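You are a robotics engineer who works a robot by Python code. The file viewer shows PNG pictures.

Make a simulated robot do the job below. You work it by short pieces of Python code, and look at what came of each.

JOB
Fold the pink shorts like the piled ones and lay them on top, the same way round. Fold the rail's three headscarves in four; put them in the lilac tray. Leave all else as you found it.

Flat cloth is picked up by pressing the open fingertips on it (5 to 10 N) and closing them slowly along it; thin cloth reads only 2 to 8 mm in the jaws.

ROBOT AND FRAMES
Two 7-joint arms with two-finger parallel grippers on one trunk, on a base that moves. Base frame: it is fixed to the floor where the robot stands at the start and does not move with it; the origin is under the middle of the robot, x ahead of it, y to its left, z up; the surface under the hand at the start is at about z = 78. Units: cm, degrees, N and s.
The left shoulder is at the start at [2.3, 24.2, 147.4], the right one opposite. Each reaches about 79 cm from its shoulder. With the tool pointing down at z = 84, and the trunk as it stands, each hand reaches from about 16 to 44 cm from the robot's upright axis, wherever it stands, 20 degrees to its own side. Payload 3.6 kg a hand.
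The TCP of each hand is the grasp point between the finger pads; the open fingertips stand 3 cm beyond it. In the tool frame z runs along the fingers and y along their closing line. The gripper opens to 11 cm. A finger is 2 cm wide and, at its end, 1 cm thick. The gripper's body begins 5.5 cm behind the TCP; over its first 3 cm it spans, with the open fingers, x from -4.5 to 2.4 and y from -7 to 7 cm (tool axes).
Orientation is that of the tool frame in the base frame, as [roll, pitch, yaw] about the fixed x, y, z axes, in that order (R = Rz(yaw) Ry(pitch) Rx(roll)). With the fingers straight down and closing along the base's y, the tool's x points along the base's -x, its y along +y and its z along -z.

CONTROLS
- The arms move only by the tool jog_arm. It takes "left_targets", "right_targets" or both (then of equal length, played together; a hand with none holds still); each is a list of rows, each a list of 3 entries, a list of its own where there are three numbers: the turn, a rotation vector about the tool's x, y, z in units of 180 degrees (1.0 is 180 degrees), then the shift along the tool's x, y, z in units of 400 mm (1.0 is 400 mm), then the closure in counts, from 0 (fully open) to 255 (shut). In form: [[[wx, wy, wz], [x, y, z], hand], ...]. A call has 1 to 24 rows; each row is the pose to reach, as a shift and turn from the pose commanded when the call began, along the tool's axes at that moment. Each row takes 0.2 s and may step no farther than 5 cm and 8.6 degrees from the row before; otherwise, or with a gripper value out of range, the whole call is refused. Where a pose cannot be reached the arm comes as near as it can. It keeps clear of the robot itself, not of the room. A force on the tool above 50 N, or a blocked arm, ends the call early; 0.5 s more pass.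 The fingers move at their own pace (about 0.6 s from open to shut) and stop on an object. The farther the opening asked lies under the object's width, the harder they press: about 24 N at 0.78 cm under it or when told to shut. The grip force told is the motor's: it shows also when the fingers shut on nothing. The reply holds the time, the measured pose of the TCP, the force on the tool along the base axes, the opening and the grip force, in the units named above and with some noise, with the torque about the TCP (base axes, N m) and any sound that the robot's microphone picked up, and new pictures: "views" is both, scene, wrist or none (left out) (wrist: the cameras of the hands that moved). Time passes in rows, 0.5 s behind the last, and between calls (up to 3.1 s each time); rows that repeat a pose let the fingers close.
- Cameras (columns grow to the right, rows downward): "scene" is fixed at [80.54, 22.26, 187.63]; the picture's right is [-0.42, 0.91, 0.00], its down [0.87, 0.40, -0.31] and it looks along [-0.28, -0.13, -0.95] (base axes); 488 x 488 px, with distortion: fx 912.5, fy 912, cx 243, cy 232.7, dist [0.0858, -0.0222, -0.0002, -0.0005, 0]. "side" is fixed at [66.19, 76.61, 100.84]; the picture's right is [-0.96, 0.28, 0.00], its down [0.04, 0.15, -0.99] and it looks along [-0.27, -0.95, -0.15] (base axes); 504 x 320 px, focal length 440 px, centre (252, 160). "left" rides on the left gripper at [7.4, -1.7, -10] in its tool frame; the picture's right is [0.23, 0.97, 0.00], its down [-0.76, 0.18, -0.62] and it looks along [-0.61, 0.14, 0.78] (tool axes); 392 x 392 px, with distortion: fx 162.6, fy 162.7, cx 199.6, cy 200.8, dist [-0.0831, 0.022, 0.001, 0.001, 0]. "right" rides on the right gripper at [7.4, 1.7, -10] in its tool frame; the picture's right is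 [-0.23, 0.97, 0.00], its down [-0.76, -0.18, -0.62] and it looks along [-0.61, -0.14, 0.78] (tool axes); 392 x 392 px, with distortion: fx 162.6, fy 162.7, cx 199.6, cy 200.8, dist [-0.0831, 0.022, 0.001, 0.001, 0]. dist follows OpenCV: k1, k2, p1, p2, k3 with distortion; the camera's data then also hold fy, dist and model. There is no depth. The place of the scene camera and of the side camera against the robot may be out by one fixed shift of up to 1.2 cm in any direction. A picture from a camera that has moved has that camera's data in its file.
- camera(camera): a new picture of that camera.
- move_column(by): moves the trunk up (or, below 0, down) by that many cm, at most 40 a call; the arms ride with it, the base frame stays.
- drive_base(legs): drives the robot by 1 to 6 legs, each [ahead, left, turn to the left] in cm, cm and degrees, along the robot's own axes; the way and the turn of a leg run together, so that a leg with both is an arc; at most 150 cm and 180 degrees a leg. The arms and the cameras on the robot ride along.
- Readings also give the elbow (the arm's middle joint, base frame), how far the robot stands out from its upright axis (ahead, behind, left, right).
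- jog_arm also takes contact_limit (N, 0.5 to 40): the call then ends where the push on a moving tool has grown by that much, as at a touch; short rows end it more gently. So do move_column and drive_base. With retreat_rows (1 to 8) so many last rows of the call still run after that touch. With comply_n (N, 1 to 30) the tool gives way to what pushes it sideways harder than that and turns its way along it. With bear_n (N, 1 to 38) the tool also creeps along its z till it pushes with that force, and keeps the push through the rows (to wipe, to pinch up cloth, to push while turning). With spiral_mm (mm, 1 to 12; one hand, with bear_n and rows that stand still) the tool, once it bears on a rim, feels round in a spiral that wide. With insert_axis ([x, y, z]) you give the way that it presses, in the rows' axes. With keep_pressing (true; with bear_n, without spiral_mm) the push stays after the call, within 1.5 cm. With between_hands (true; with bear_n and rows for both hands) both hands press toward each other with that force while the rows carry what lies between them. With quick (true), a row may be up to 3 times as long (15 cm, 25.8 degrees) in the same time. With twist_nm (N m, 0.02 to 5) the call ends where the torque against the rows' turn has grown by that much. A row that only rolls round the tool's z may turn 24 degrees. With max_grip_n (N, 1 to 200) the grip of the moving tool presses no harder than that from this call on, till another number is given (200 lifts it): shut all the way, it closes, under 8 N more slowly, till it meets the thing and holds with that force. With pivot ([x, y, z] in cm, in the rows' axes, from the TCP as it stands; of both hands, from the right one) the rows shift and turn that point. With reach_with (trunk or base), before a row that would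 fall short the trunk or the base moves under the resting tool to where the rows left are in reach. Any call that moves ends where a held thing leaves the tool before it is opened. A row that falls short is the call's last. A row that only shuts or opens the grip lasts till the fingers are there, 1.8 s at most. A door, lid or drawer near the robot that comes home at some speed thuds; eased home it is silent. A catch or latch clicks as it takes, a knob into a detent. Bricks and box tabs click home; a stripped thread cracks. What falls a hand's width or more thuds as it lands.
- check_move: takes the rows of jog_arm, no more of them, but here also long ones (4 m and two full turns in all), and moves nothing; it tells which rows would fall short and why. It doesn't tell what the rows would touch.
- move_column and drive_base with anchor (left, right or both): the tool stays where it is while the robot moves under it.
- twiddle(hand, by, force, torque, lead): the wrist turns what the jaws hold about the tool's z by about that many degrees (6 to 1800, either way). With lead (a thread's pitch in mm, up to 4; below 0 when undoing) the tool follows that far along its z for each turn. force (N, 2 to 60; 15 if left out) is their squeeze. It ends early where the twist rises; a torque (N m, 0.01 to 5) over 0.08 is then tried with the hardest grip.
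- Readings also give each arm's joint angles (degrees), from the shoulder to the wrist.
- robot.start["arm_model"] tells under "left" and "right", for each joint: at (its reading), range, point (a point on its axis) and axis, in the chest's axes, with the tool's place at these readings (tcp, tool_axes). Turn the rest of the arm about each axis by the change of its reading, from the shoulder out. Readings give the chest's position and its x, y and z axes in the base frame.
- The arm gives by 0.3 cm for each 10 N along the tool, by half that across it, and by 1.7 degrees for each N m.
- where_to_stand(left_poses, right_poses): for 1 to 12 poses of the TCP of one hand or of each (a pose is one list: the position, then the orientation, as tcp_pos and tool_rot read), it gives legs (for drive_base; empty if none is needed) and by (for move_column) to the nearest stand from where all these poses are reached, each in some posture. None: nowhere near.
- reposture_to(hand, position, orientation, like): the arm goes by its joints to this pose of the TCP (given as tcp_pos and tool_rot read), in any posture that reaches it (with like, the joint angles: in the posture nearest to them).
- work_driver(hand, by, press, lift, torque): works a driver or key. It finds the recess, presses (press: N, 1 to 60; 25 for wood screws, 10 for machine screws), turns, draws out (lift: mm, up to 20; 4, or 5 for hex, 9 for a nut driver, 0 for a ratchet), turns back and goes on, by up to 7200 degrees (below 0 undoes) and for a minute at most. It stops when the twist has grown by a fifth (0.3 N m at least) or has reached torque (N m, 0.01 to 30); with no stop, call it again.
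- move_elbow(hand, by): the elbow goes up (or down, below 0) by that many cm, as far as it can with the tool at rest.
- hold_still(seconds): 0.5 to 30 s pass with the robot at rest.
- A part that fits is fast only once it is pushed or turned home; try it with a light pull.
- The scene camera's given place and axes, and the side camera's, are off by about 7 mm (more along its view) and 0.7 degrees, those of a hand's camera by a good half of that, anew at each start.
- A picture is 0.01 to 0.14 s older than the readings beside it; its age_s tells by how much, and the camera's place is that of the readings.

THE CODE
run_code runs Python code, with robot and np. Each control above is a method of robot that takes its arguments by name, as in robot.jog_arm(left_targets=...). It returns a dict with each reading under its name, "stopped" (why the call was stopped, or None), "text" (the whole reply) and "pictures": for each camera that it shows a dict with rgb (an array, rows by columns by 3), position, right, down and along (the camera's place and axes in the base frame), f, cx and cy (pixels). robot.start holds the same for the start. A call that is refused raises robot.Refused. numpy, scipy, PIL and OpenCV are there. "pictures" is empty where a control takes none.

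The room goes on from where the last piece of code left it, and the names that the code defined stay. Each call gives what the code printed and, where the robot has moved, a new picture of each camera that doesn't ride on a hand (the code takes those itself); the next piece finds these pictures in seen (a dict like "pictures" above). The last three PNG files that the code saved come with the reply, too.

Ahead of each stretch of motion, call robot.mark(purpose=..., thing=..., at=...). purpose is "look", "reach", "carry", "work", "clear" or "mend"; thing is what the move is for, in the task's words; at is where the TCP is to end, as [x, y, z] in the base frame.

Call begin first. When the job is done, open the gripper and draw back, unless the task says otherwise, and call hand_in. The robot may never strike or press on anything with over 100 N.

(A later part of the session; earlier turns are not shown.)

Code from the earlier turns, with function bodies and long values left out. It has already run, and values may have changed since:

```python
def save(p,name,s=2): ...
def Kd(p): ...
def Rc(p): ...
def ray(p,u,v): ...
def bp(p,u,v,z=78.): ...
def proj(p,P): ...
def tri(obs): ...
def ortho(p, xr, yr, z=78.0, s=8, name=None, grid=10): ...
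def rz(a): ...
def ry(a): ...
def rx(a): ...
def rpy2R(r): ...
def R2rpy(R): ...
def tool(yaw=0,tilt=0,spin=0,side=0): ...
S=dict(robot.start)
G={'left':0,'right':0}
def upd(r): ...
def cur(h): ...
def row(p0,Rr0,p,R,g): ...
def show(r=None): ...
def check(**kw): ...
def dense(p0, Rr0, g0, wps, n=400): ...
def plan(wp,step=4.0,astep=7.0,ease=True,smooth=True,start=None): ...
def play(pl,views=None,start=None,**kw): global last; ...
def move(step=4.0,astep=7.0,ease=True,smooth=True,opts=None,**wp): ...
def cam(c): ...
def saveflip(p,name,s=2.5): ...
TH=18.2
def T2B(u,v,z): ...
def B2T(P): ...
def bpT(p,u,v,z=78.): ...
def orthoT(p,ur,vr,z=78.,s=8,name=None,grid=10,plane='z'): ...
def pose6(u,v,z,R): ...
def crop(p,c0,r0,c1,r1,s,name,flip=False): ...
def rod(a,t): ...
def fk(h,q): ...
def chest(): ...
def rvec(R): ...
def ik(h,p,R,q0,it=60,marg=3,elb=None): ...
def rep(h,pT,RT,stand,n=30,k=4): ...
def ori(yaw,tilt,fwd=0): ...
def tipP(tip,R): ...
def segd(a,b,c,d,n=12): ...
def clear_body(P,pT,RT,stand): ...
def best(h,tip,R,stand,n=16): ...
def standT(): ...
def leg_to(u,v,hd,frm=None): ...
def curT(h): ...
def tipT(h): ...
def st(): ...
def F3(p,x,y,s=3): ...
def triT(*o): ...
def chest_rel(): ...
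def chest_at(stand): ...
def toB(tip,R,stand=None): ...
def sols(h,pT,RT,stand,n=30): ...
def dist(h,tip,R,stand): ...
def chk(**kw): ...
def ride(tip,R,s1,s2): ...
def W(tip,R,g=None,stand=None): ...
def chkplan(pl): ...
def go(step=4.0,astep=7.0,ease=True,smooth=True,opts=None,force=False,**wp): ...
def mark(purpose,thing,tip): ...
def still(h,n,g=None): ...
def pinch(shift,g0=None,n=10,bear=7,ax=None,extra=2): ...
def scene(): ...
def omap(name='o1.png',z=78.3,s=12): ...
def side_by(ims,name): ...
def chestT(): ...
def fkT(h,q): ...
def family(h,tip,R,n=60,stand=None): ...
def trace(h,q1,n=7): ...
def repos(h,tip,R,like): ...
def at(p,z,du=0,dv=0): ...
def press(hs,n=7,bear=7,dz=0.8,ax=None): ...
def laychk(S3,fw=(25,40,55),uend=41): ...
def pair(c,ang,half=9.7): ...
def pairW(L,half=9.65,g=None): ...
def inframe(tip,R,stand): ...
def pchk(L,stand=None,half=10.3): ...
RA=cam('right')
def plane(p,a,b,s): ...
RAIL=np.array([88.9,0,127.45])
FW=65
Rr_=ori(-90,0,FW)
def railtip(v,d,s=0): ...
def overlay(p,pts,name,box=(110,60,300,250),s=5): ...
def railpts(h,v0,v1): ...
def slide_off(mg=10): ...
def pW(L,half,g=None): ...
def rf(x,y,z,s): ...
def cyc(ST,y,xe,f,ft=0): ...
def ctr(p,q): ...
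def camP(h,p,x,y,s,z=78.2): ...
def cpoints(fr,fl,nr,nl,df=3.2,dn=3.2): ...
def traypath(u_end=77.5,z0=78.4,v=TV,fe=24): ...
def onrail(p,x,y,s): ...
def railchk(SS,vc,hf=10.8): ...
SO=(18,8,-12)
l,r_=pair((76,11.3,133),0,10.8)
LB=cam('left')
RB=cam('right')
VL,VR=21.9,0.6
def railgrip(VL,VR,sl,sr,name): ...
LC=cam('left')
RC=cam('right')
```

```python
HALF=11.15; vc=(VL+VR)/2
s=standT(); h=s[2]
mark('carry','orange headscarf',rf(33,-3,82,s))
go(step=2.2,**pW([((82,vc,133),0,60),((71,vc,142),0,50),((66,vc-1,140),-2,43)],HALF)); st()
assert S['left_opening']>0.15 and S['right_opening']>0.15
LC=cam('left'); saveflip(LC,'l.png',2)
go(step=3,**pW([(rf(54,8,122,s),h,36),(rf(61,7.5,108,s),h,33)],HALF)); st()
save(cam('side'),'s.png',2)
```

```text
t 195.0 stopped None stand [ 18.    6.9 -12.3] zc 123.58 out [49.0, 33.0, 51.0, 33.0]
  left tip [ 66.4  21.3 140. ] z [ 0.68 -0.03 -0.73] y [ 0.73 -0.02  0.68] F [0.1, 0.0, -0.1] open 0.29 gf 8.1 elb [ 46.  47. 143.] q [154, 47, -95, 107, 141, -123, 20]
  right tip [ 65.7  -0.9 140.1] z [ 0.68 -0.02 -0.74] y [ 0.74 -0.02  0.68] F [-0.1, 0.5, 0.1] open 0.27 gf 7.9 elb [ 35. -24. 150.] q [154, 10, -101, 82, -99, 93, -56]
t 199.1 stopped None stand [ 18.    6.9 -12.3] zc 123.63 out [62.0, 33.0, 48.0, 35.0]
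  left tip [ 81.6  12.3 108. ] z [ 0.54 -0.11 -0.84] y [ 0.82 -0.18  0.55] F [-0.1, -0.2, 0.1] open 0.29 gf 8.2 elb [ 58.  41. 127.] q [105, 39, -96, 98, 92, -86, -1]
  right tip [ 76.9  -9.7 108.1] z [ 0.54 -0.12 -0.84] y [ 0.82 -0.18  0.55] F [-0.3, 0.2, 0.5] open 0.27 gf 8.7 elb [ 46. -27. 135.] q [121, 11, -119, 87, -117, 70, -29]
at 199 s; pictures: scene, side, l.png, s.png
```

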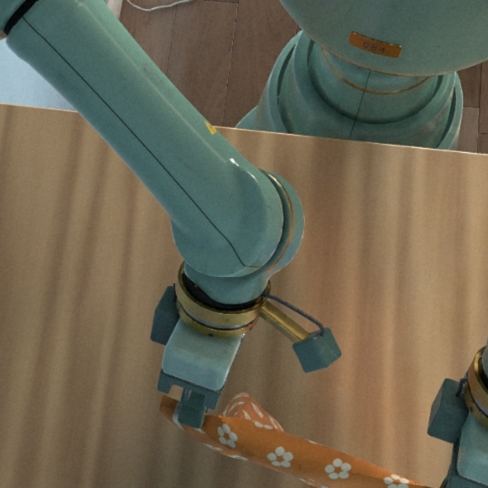

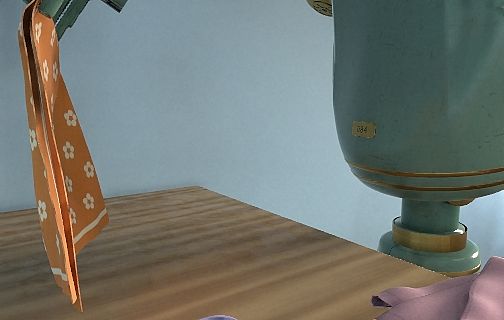

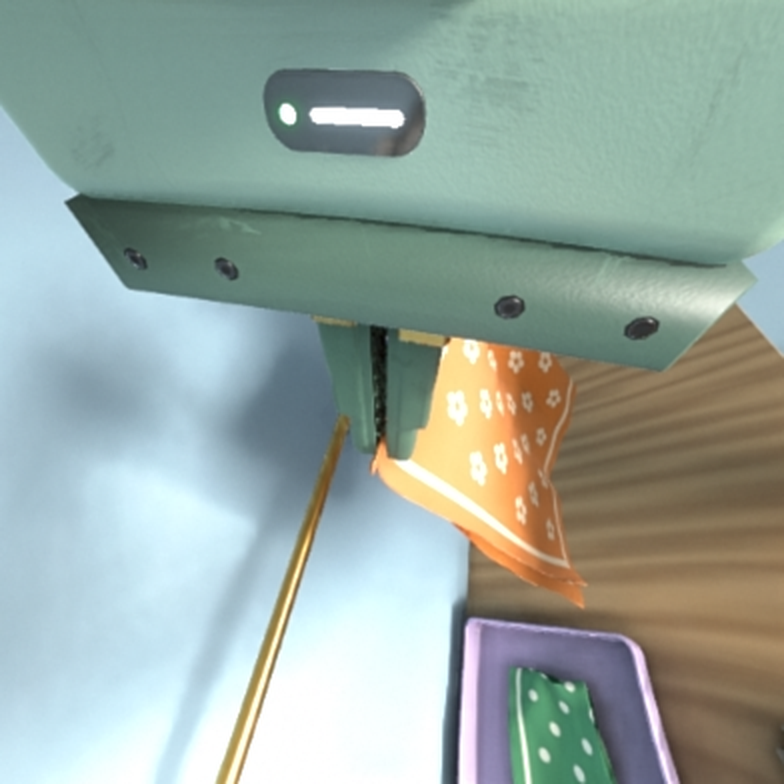

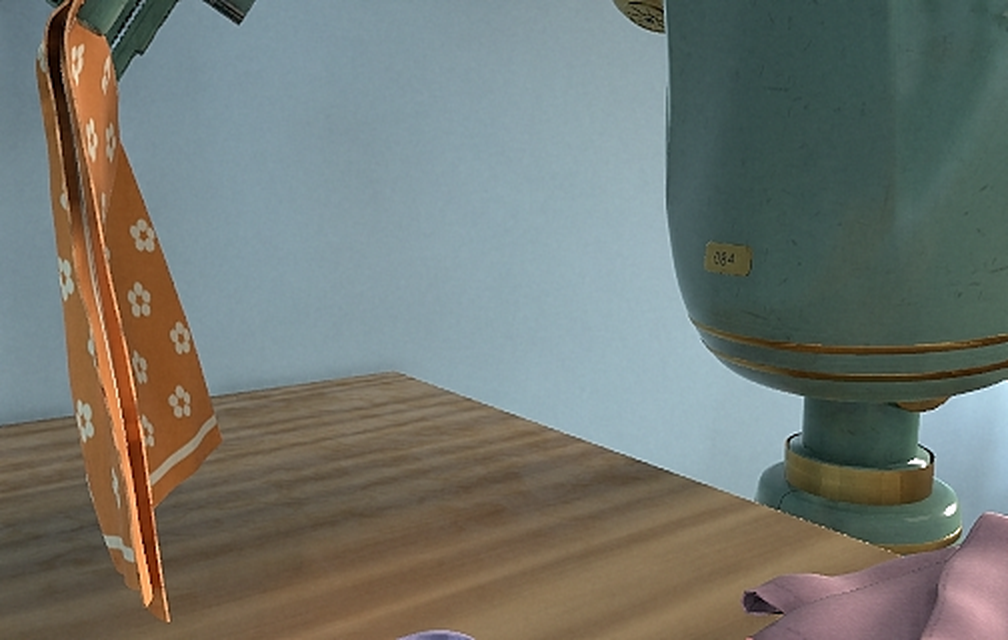

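```python
sdn=cam('side'); scn=scene(); RC=cam('right'); LC=cam('left')
crop(sdn,0,0,200,320,3,'s.png'); saveflip(RC,'r.png',2); saveflip(LC,'l.png',2)
```

```text
at 201 s; pictures: s.png, r.png, l.png
```

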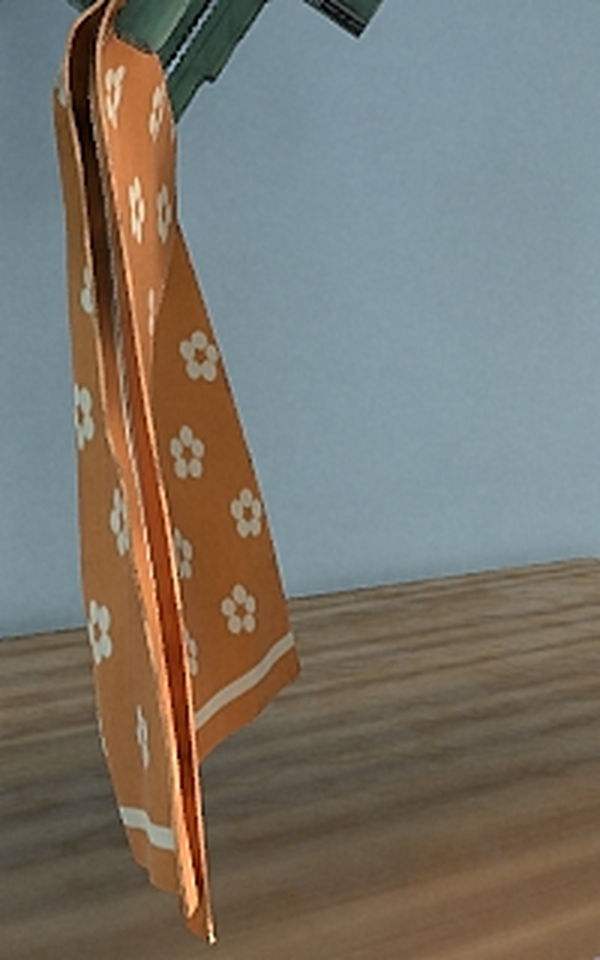

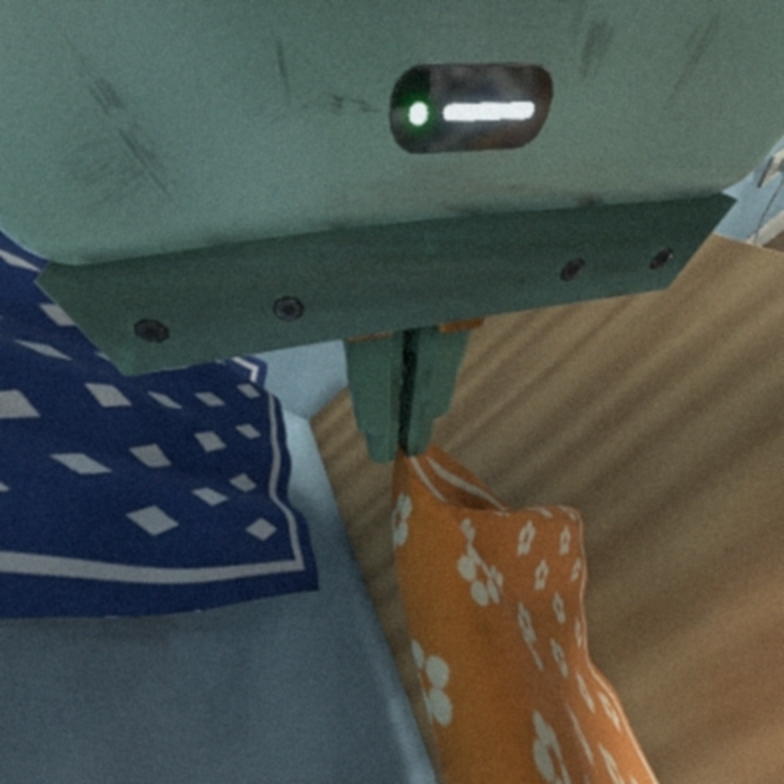

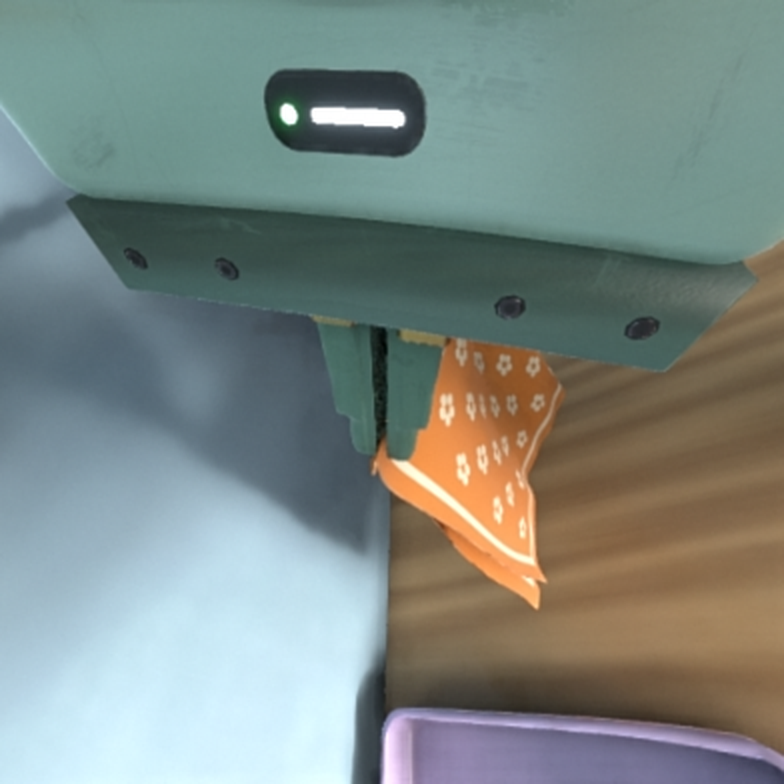

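```python
def pW2(L,half,sw=0,g=None):
    wl,wr=[],[]
    for c,a,f in L:
        l,r_=pair(c,a,half); Rw=rz(a)@ori(-90,0,f); wl.append(W(l,Rw,g)); wr.append(W(r_,Rw@ry(-sw),g))
    return dict(left=wl,right=wr)
mark('mend','orange headscarf',(77,-9,110))
go(step=2,astep=4,**pW2([(rf(61.5,7.5,107.5,s),h,33)],11.0,sw=16)); st()
sdn=cam('side'); RC=cam('right'); crop(sdn,0,0,200,320,3,'s.png'); saveflip(RC,'r.png',2)
```

```text
t 202.0 stopped None stand [ 18.    6.9 -12.3] zc 123.61 out [63.0, 33.0, 48.0, 30.0]
  left tip [ 82.   11.8 107.4] z [ 0.53 -0.11 -0.84] y [ 0.82 -0.19  0.54] F [0.0, 0.1, 0.2] open 0.29 gf 8.4 elb [ 58.  40. 127.] q [104, 38, -96, 97, 91, -85, -2]
  right tip [ 77.2  -9.7 107.5] z [ 0.45 -0.38 -0.81] y [ 0.82 -0.17  0.54] F [0.0, 0.2, 0.9] open 0.25 gf 9.5 elb [ 48. -20. 135.] q [122, -2, -125, 75, -115, 83, -34]
at 202 s; pictures: scene, side, s.png, r.png
```

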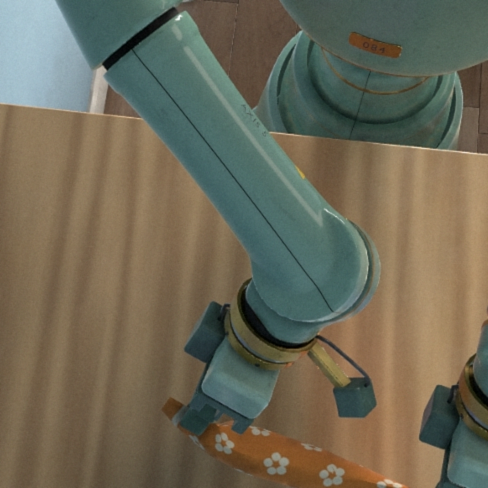

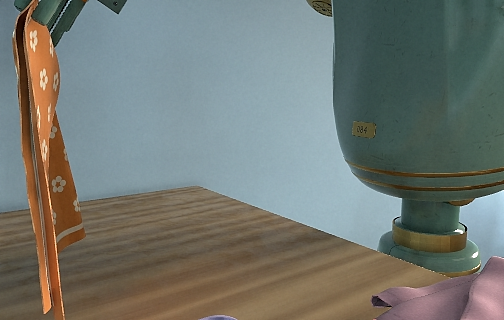

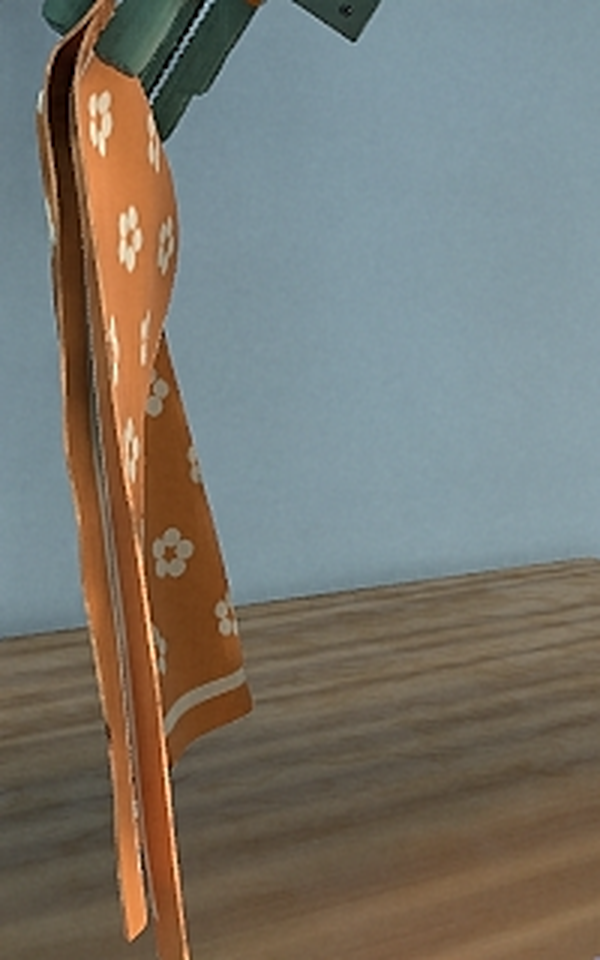

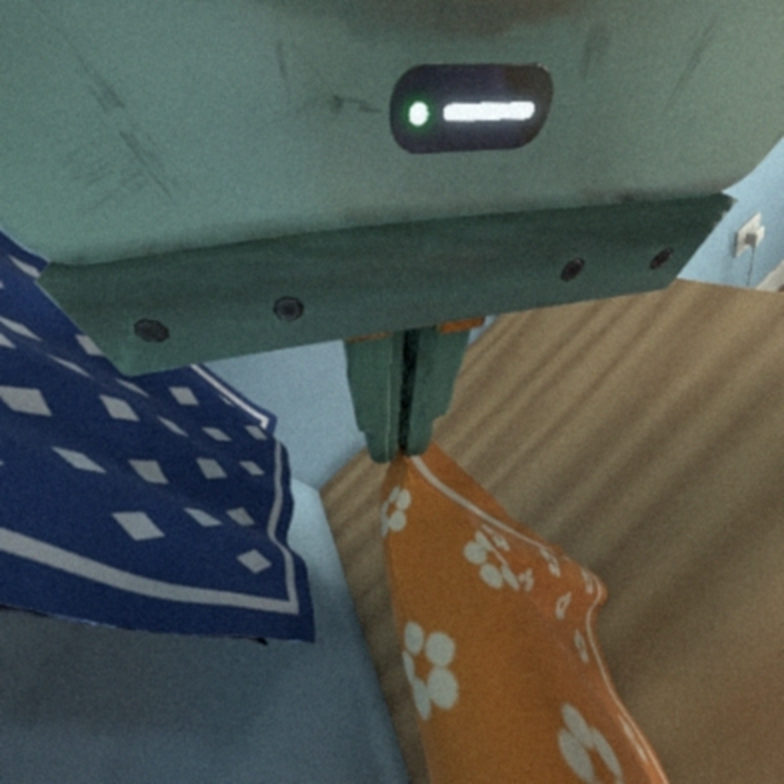

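```python
s=standT(); h=s[2]
print(s, tipT('left'), tipT('right'))
p=cam('side')
from PIL import Image
Image.fromarray(p['rgb']).resize((1008,640),Image.LANCZOS).save('side.png')
p=cam('scene')
Image.fromarray(p['rgb']).resize((976,976),Image.LANCZOS).save('sc.png')
```

```text
[ 17.96519925   6.90424623 -12.3       ] [ 82.00686682  11.82906544 107.43123632] [ 77.24741382  -9.66172137 107.48694651]
at 203 s; pictures: side.png, sc.png
```

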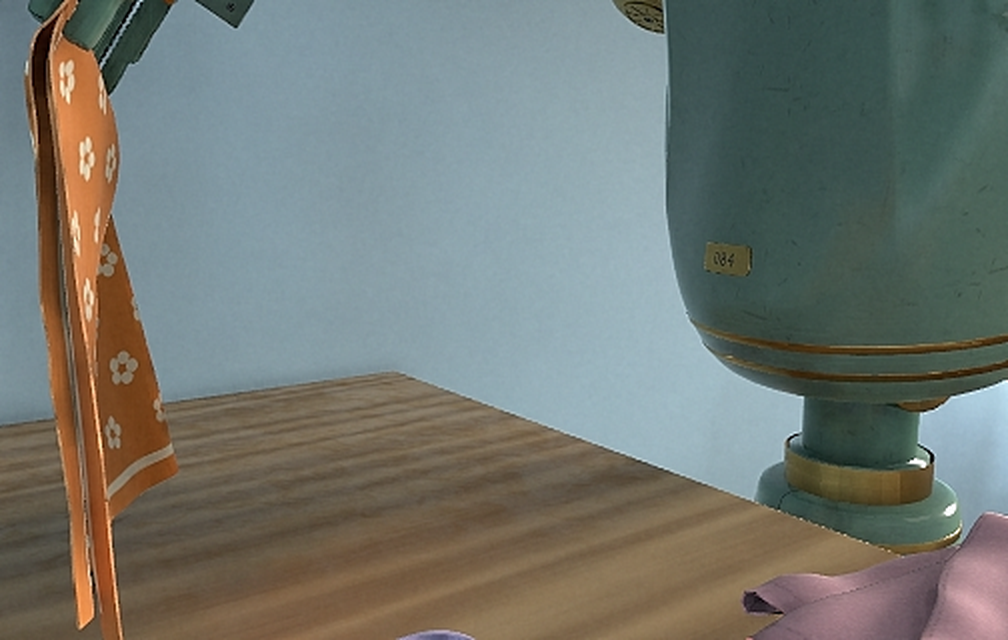

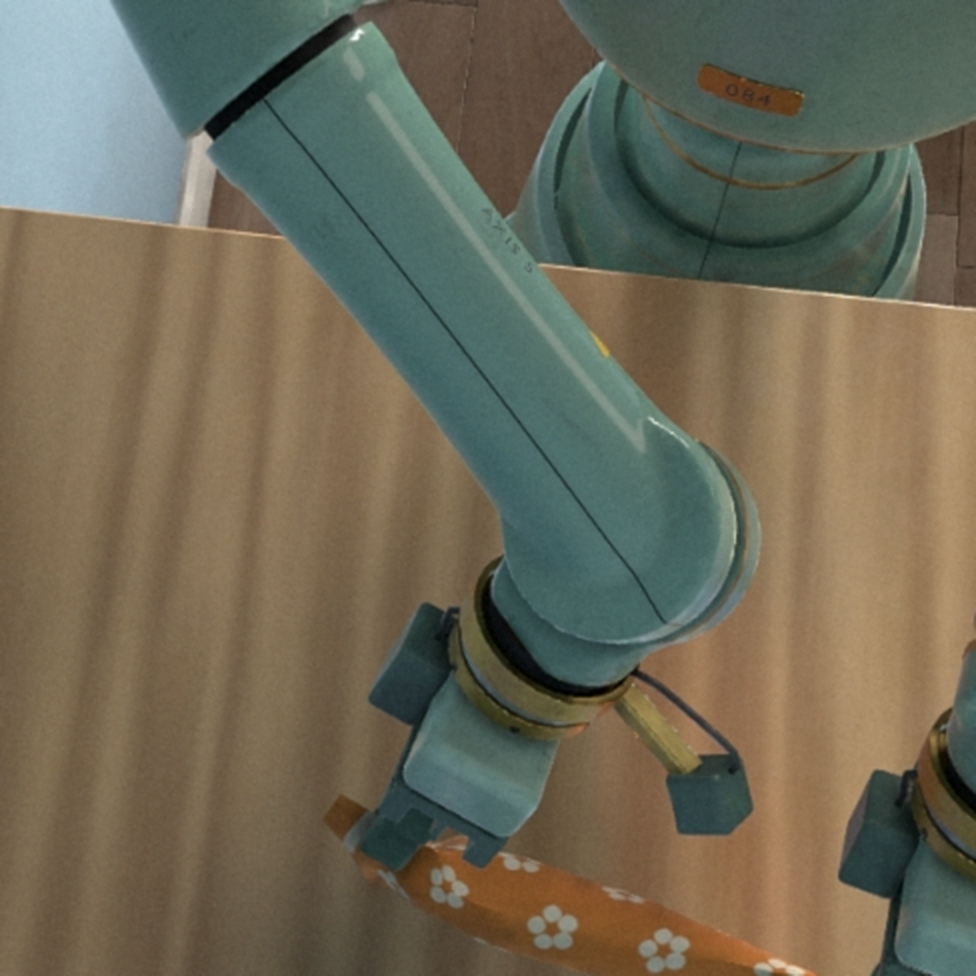

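```python
def pW3(L,g=None):
    wl,wr=[],[]
    for c,a,f,half,sw in L:
        l,r_=pair(c,a,half); Rw=rz(a)@ori(-90,0,f); wl.append(W(l,Rw,g)); wr.append(W(r_,Rw@ry(-sw),g))
    return dict(left=wl,right=wr)
L1=[(rf(60.7,7.7,105.0,s),h,33,11.0,16),(rf(57,8,103.4,s),h,33,11.0,16),(rf(52,8,101.0,s),h,32,11.0,15)]
L2=[(rf(45,8,92.5,s),h,30,10.95,12),(rf(37,8,82.3,s),h,28,10.9,8),(rf(33,8,79.3,s),h,27,10.9,5)]
print(chkplan(plan(pW3(L1+L2),2.2,7.0,True,True)))
mark('carry','orange headscarf',rf(33,8,79.3,s))
go(step=1.6,**pW3(L1)); st()
p=cam('side'); Image.fromarray(p['rgb']).resize((1008,640),Image.LANCZOS).save('side.png')
p=cam('scene'); Image.fromarray(p['rgb']).resize((976,976),Image.LANCZOS).save('sc.png')
saveflip(cam('right'),'r.png',2)
```

```text
every row is in reach
t 205.1 stopped None stand [ 18.    6.9 -12.3] zc 123.61 out [53.0, 33.0, 52.0, 31.0]
  left tip [ 72.8  14.4 101. ] z [ 0.52 -0.11 -0.85] y [ 0.83 -0.18  0.53] F [0.2, -0.1, 0.0] open 0.29 gf 8.0 elb [ 56.  45. 124.] q [99, 47, -101, 120, 81, -88, 16]
  right tip [ 68.2  -6.9 101. ] z [ 0.44 -0.36 -0.82] y [ 0.83 -0.19  0.53] F [-0.3, 0.2, 0.3] open 0.25 gf 9.5 elb [ 48. -21. 135.] q [121, -1, -126, 97, -123, 84, -10]
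at 205 s; pictures: scene, side, side.png, sc.png, r.png
```

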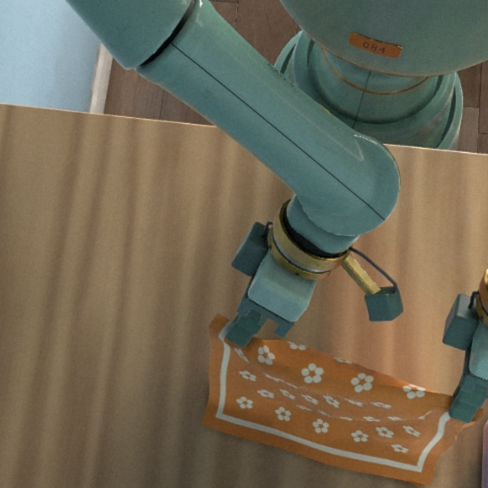

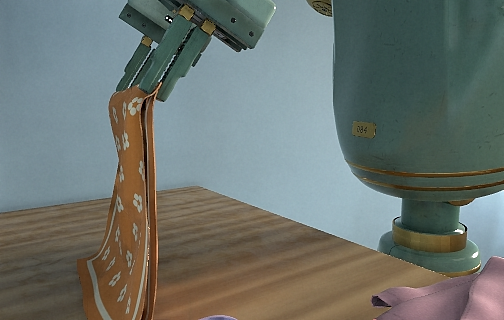

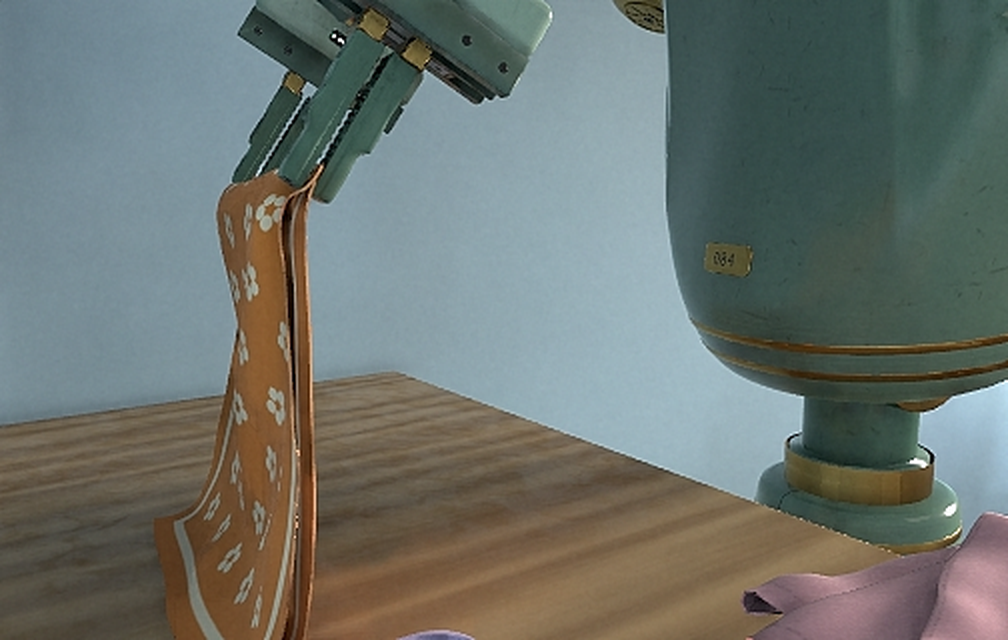

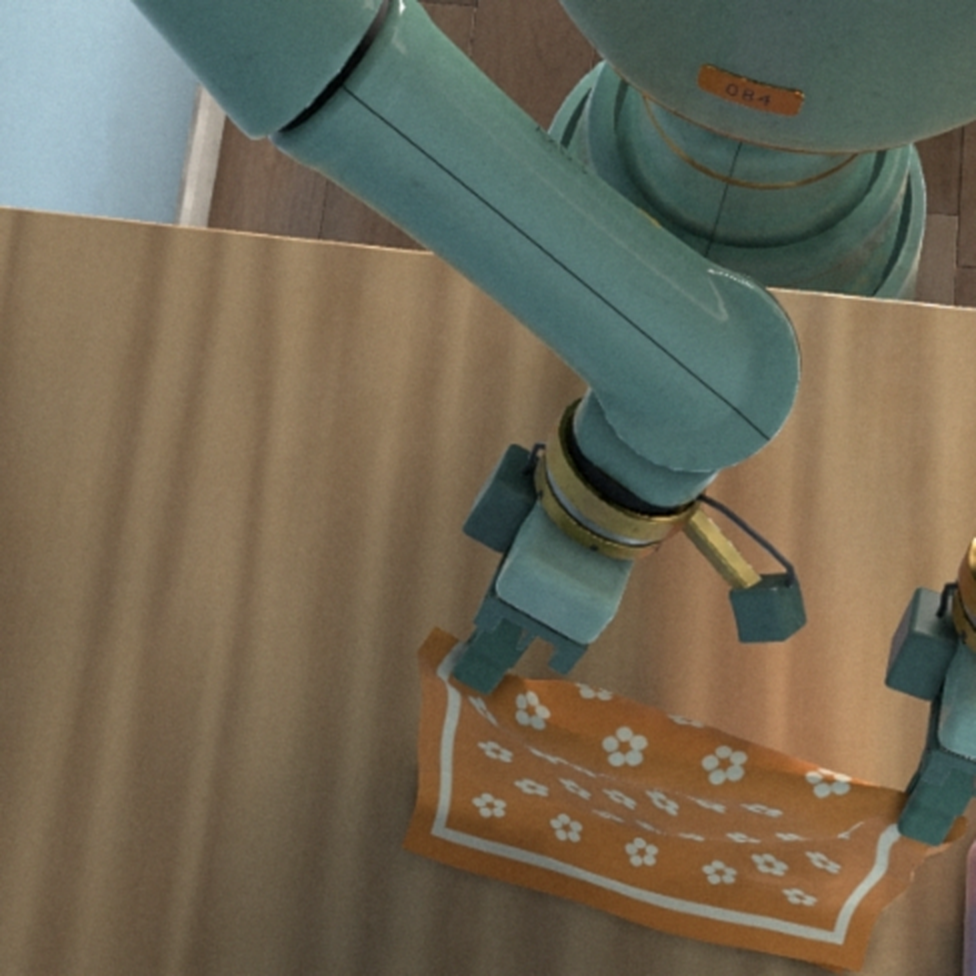

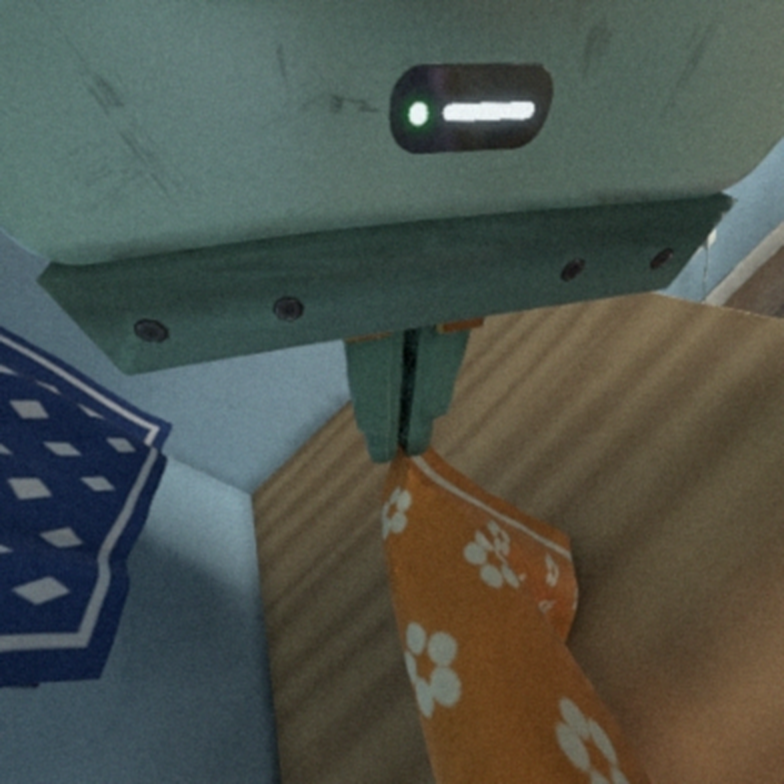

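```python
L2=[(rf(45,8,92,s),h,30,10.95,12),(rf(37,8,82.2,s),h,28,10.9,7),(rf(33,8,79.3,s),h,27,10.9,3)]
go(step=2.2,**pW3(L2)); st()
p=omap()
p=cam('side'); Image.fromarray(p['rgb']).resize((1008,640),Image.LANCZOS).save('side.png')
side_by([cam('left'),cam('right')],'hands.png') if False else None
```

```text
t 208.9 stopped None stand [ 18.    6.9 -12.3] zc 123.58 out [43.0, 33.0, 52.0, 30.0]
  left tip [54.2 18.2 79.3] z [ 0.44 -0.1  -0.89] y [ 0.87 -0.19  0.46] F [0.0, 0.0, 0.2] open 0.29 gf 7.7 elb [ 52.  46. 110.] q [66, 46, -118, 131, 38, -92, 44]
  right tip [49.6 -3.2 79.2] z [ 0.44 -0.14 -0.89] y [ 0.87 -0.18  0.46] F [-0.3, 0.2, 0.5] open 0.25 gf 9.6 elb [ 50. -18. 119.] q [93, -8, -142, 116, -162, 84, 33]
at 210 s; pictures: scene, side, o1.png, side.png
```

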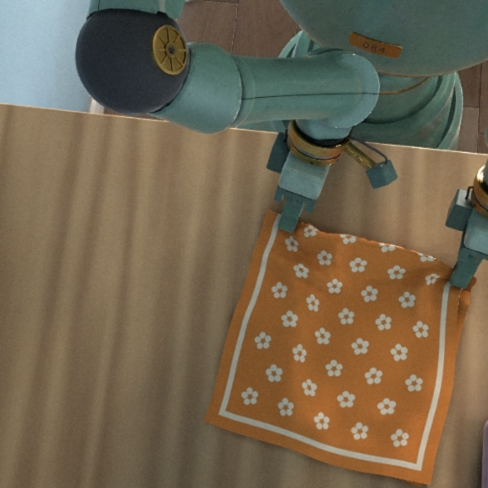

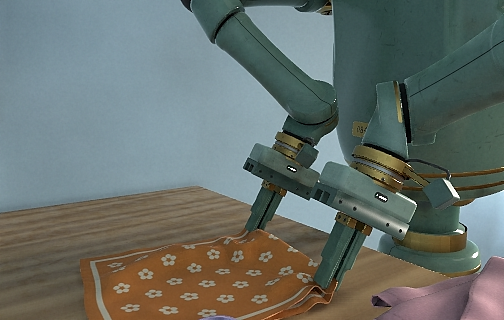

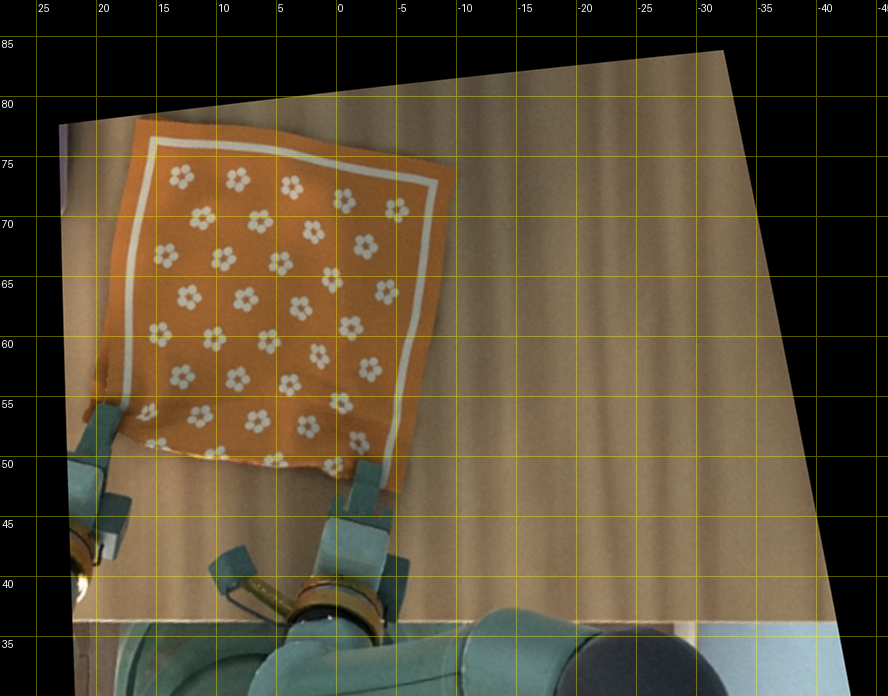

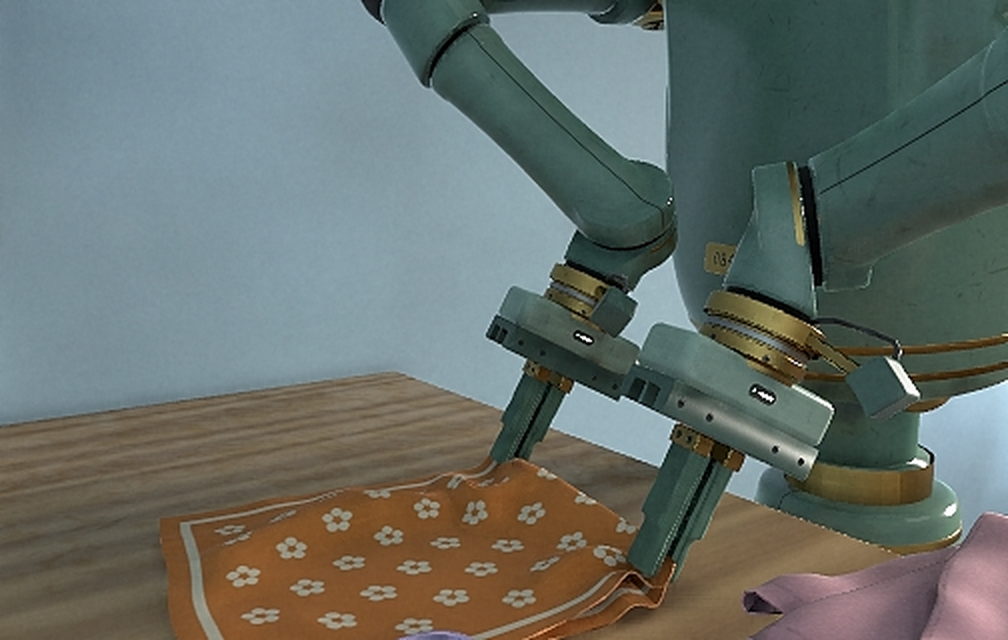

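```python
mark('clear','orange headscarf',rf(31.5,8,83,s))
go(step=1.0,**pW3([(rf(32.6,8,79.5,s),h,27,10.9,3)],g=190))
go(step=2.5,**pW3([(rf(31.3,8,83,s),h,20,10.9,0)],g=170)); st()
p=omap()
Image.fromarray(p['rgb']).crop((190,180,488,488)).resize((894,924),Image.LANCZOS).save('sc.png')
p=cam('side'); Image.fromarray(p['rgb']).resize((1008,640),Image.LANCZOS).save('side.png')
```

```text
t 212.6 stopped None stand [ 18.    6.9 -12.3] zc 123.57 out [44.0, 33.0, 53.0, 30.0]
  left tip [52.5 18.7 83. ] z [ 0.33 -0.07 -0.94] y [ 0.92 -0.2   0.34] F [0.0, 0.1, 0.2] open 3.49 gf 0.1 elb [ 53.  47. 113.] q [71, 49, -115, 138, 54, -95, 42]
  right tip [47.9 -2.6 82.9] z [ 0.34 -0.08 -0.94] y [ 0.92 -0.2   0.35] F [-0.4, 0.3, 0.3] open 3.76 gf 0.1 elb [ 50. -21. 122.] q [98, -2, -135, 123, -155, 80, 29]
at 213 s; pictures: scene, side, o1.png, sc.png, side.png
```

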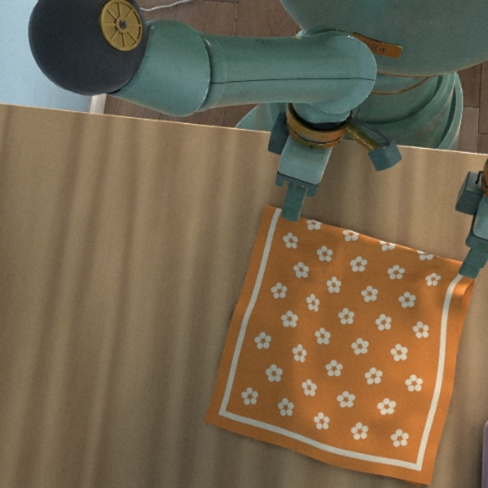

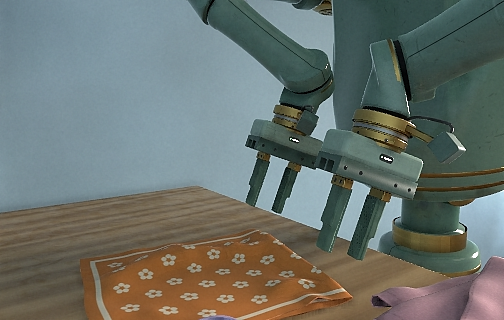

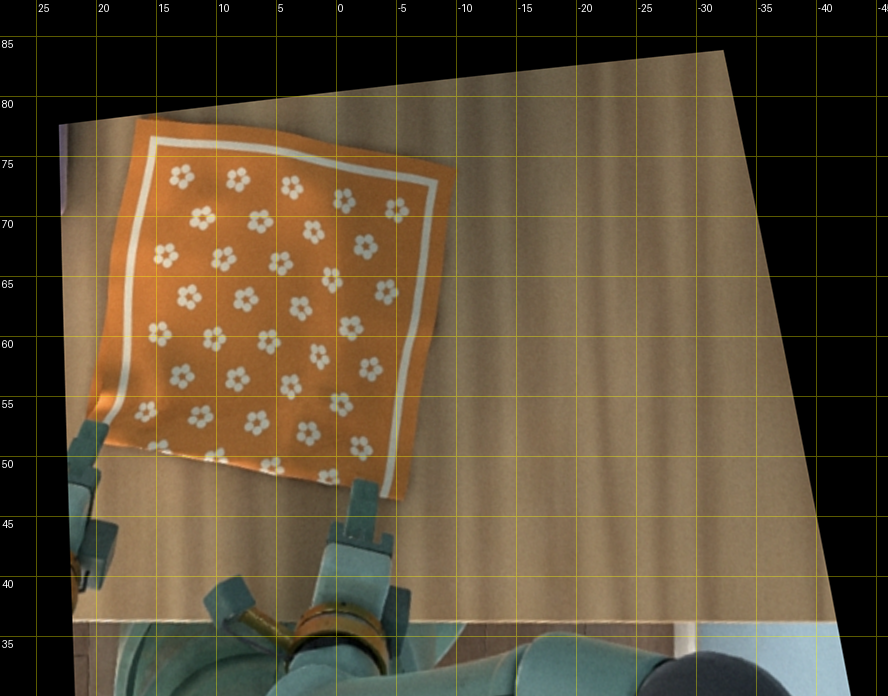

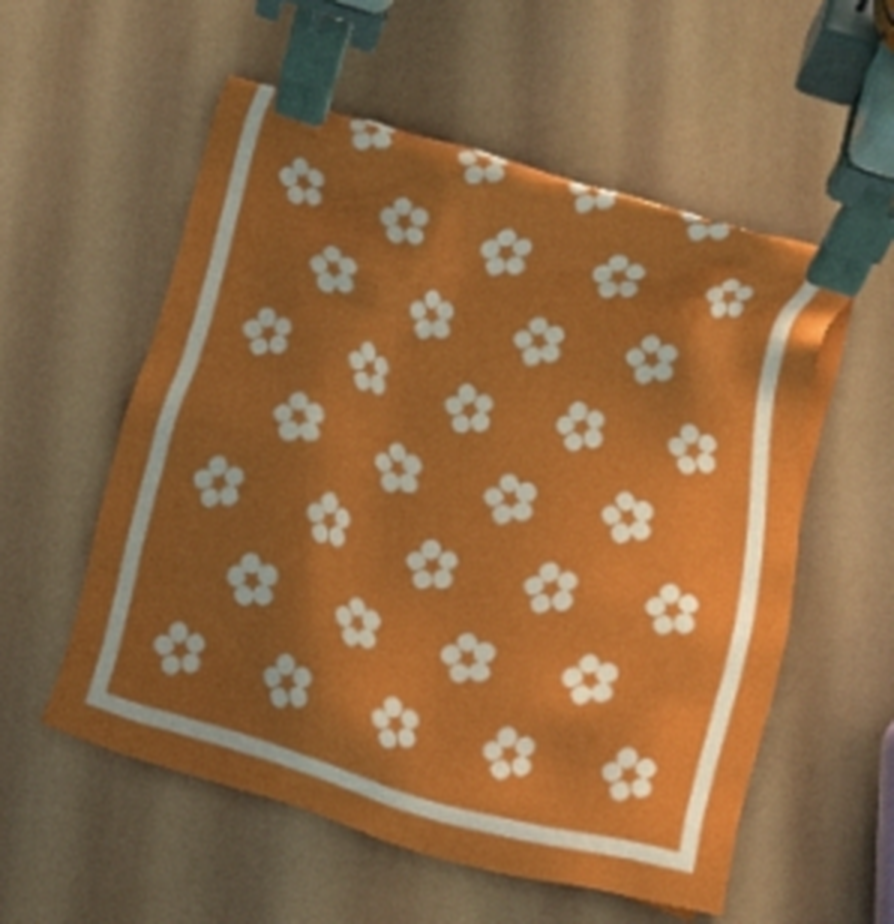

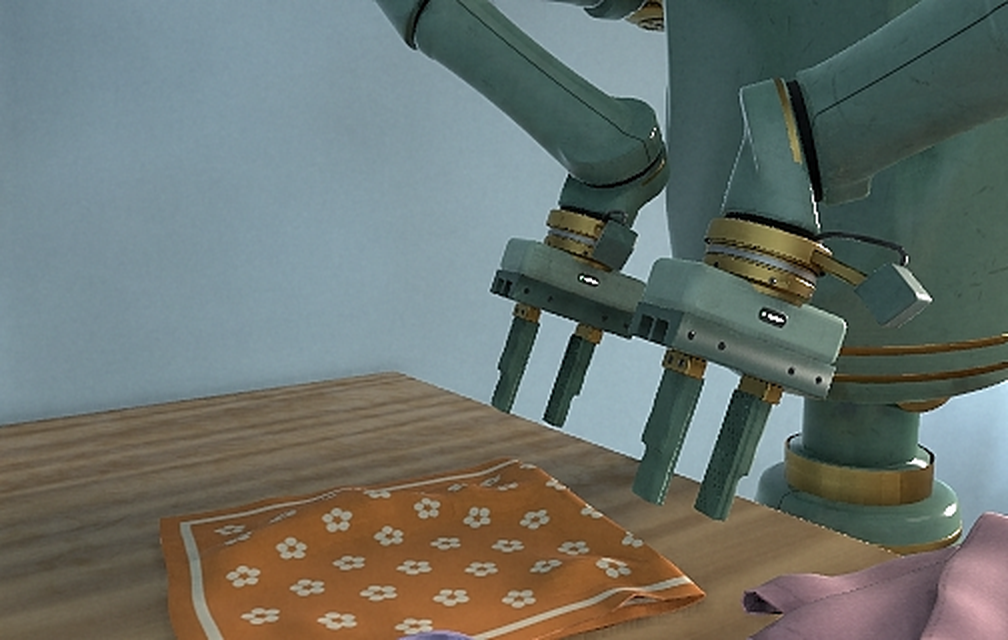

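```python
fr,fl,nr,nl=[np.array(a) for a in [(74.2,-10.1),(78.3,16.7),(46.3,-5.5),(51.5,21.4)]]
pf,pn=cpoints(fr,fl,nr,nl); c,an,hf=ctr(pf,pn); print(pf,pn,c,an,hf)
L=[(rf(39,8,87,s),h-42,5),((c[0],c[1],84),an,0)]
print(pchk(L,None,hf) if False else chkplan(plan(pW(L,hf,128),4,7,True,True)))
```

```text
[73.09527082  3.83636163] [52.05472918  7.41363837] [62.575  5.625] -99.64906334668586 10.67123822879558
every row is in reach
at 213 s; pictures: scene, side
```

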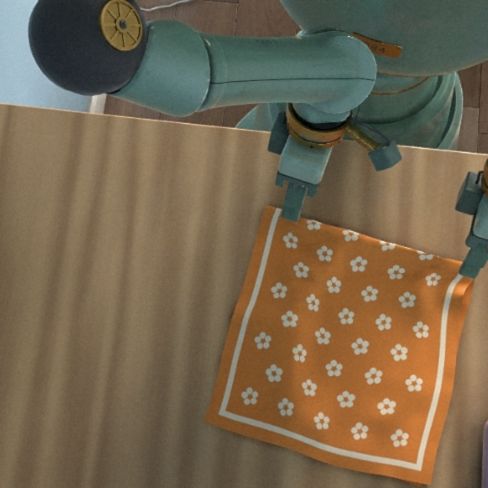

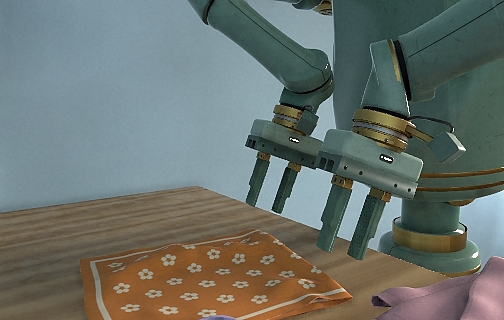

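```python
mark('reach','orange headscarf',(c[0],c[1],78))
go(step=4,**pW(L,hf,128)); st()
pl_,pr_=cam('left'),cam('right')
saveflip(pl_,'l.png',2.5); saveflip(pr_,'r.png',2.5)
p=omap()
```

```text
t 215.9 stopped None stand [ 18.    6.9 -12.3] zc 123.58 out [65.0, 33.0, 36.0, 30.0]
  left tip [73.2  3.9 84. ] z [-0.  0. -1.] y [-0.17 -0.99 -0.  ] F [0.1, -0.1, 0.3] open 5.48 gf 0.0 elb [ 59.  27. 116.] q [83, 13, -102, 63, 109, -85, -100]
  right tip [52.   7.4 84. ] z [-0. -0. -1.] y [-0.16 -0.99  0.  ] F [-0.4, 0.5, 0.0] open 5.54 gf 0.1 elb [ 49. -20. 114.] q [81, -2, -107, 94, -134, 90, 72]
at 216 s; pictures: scene, side, l.png, r.png, o1.png
```

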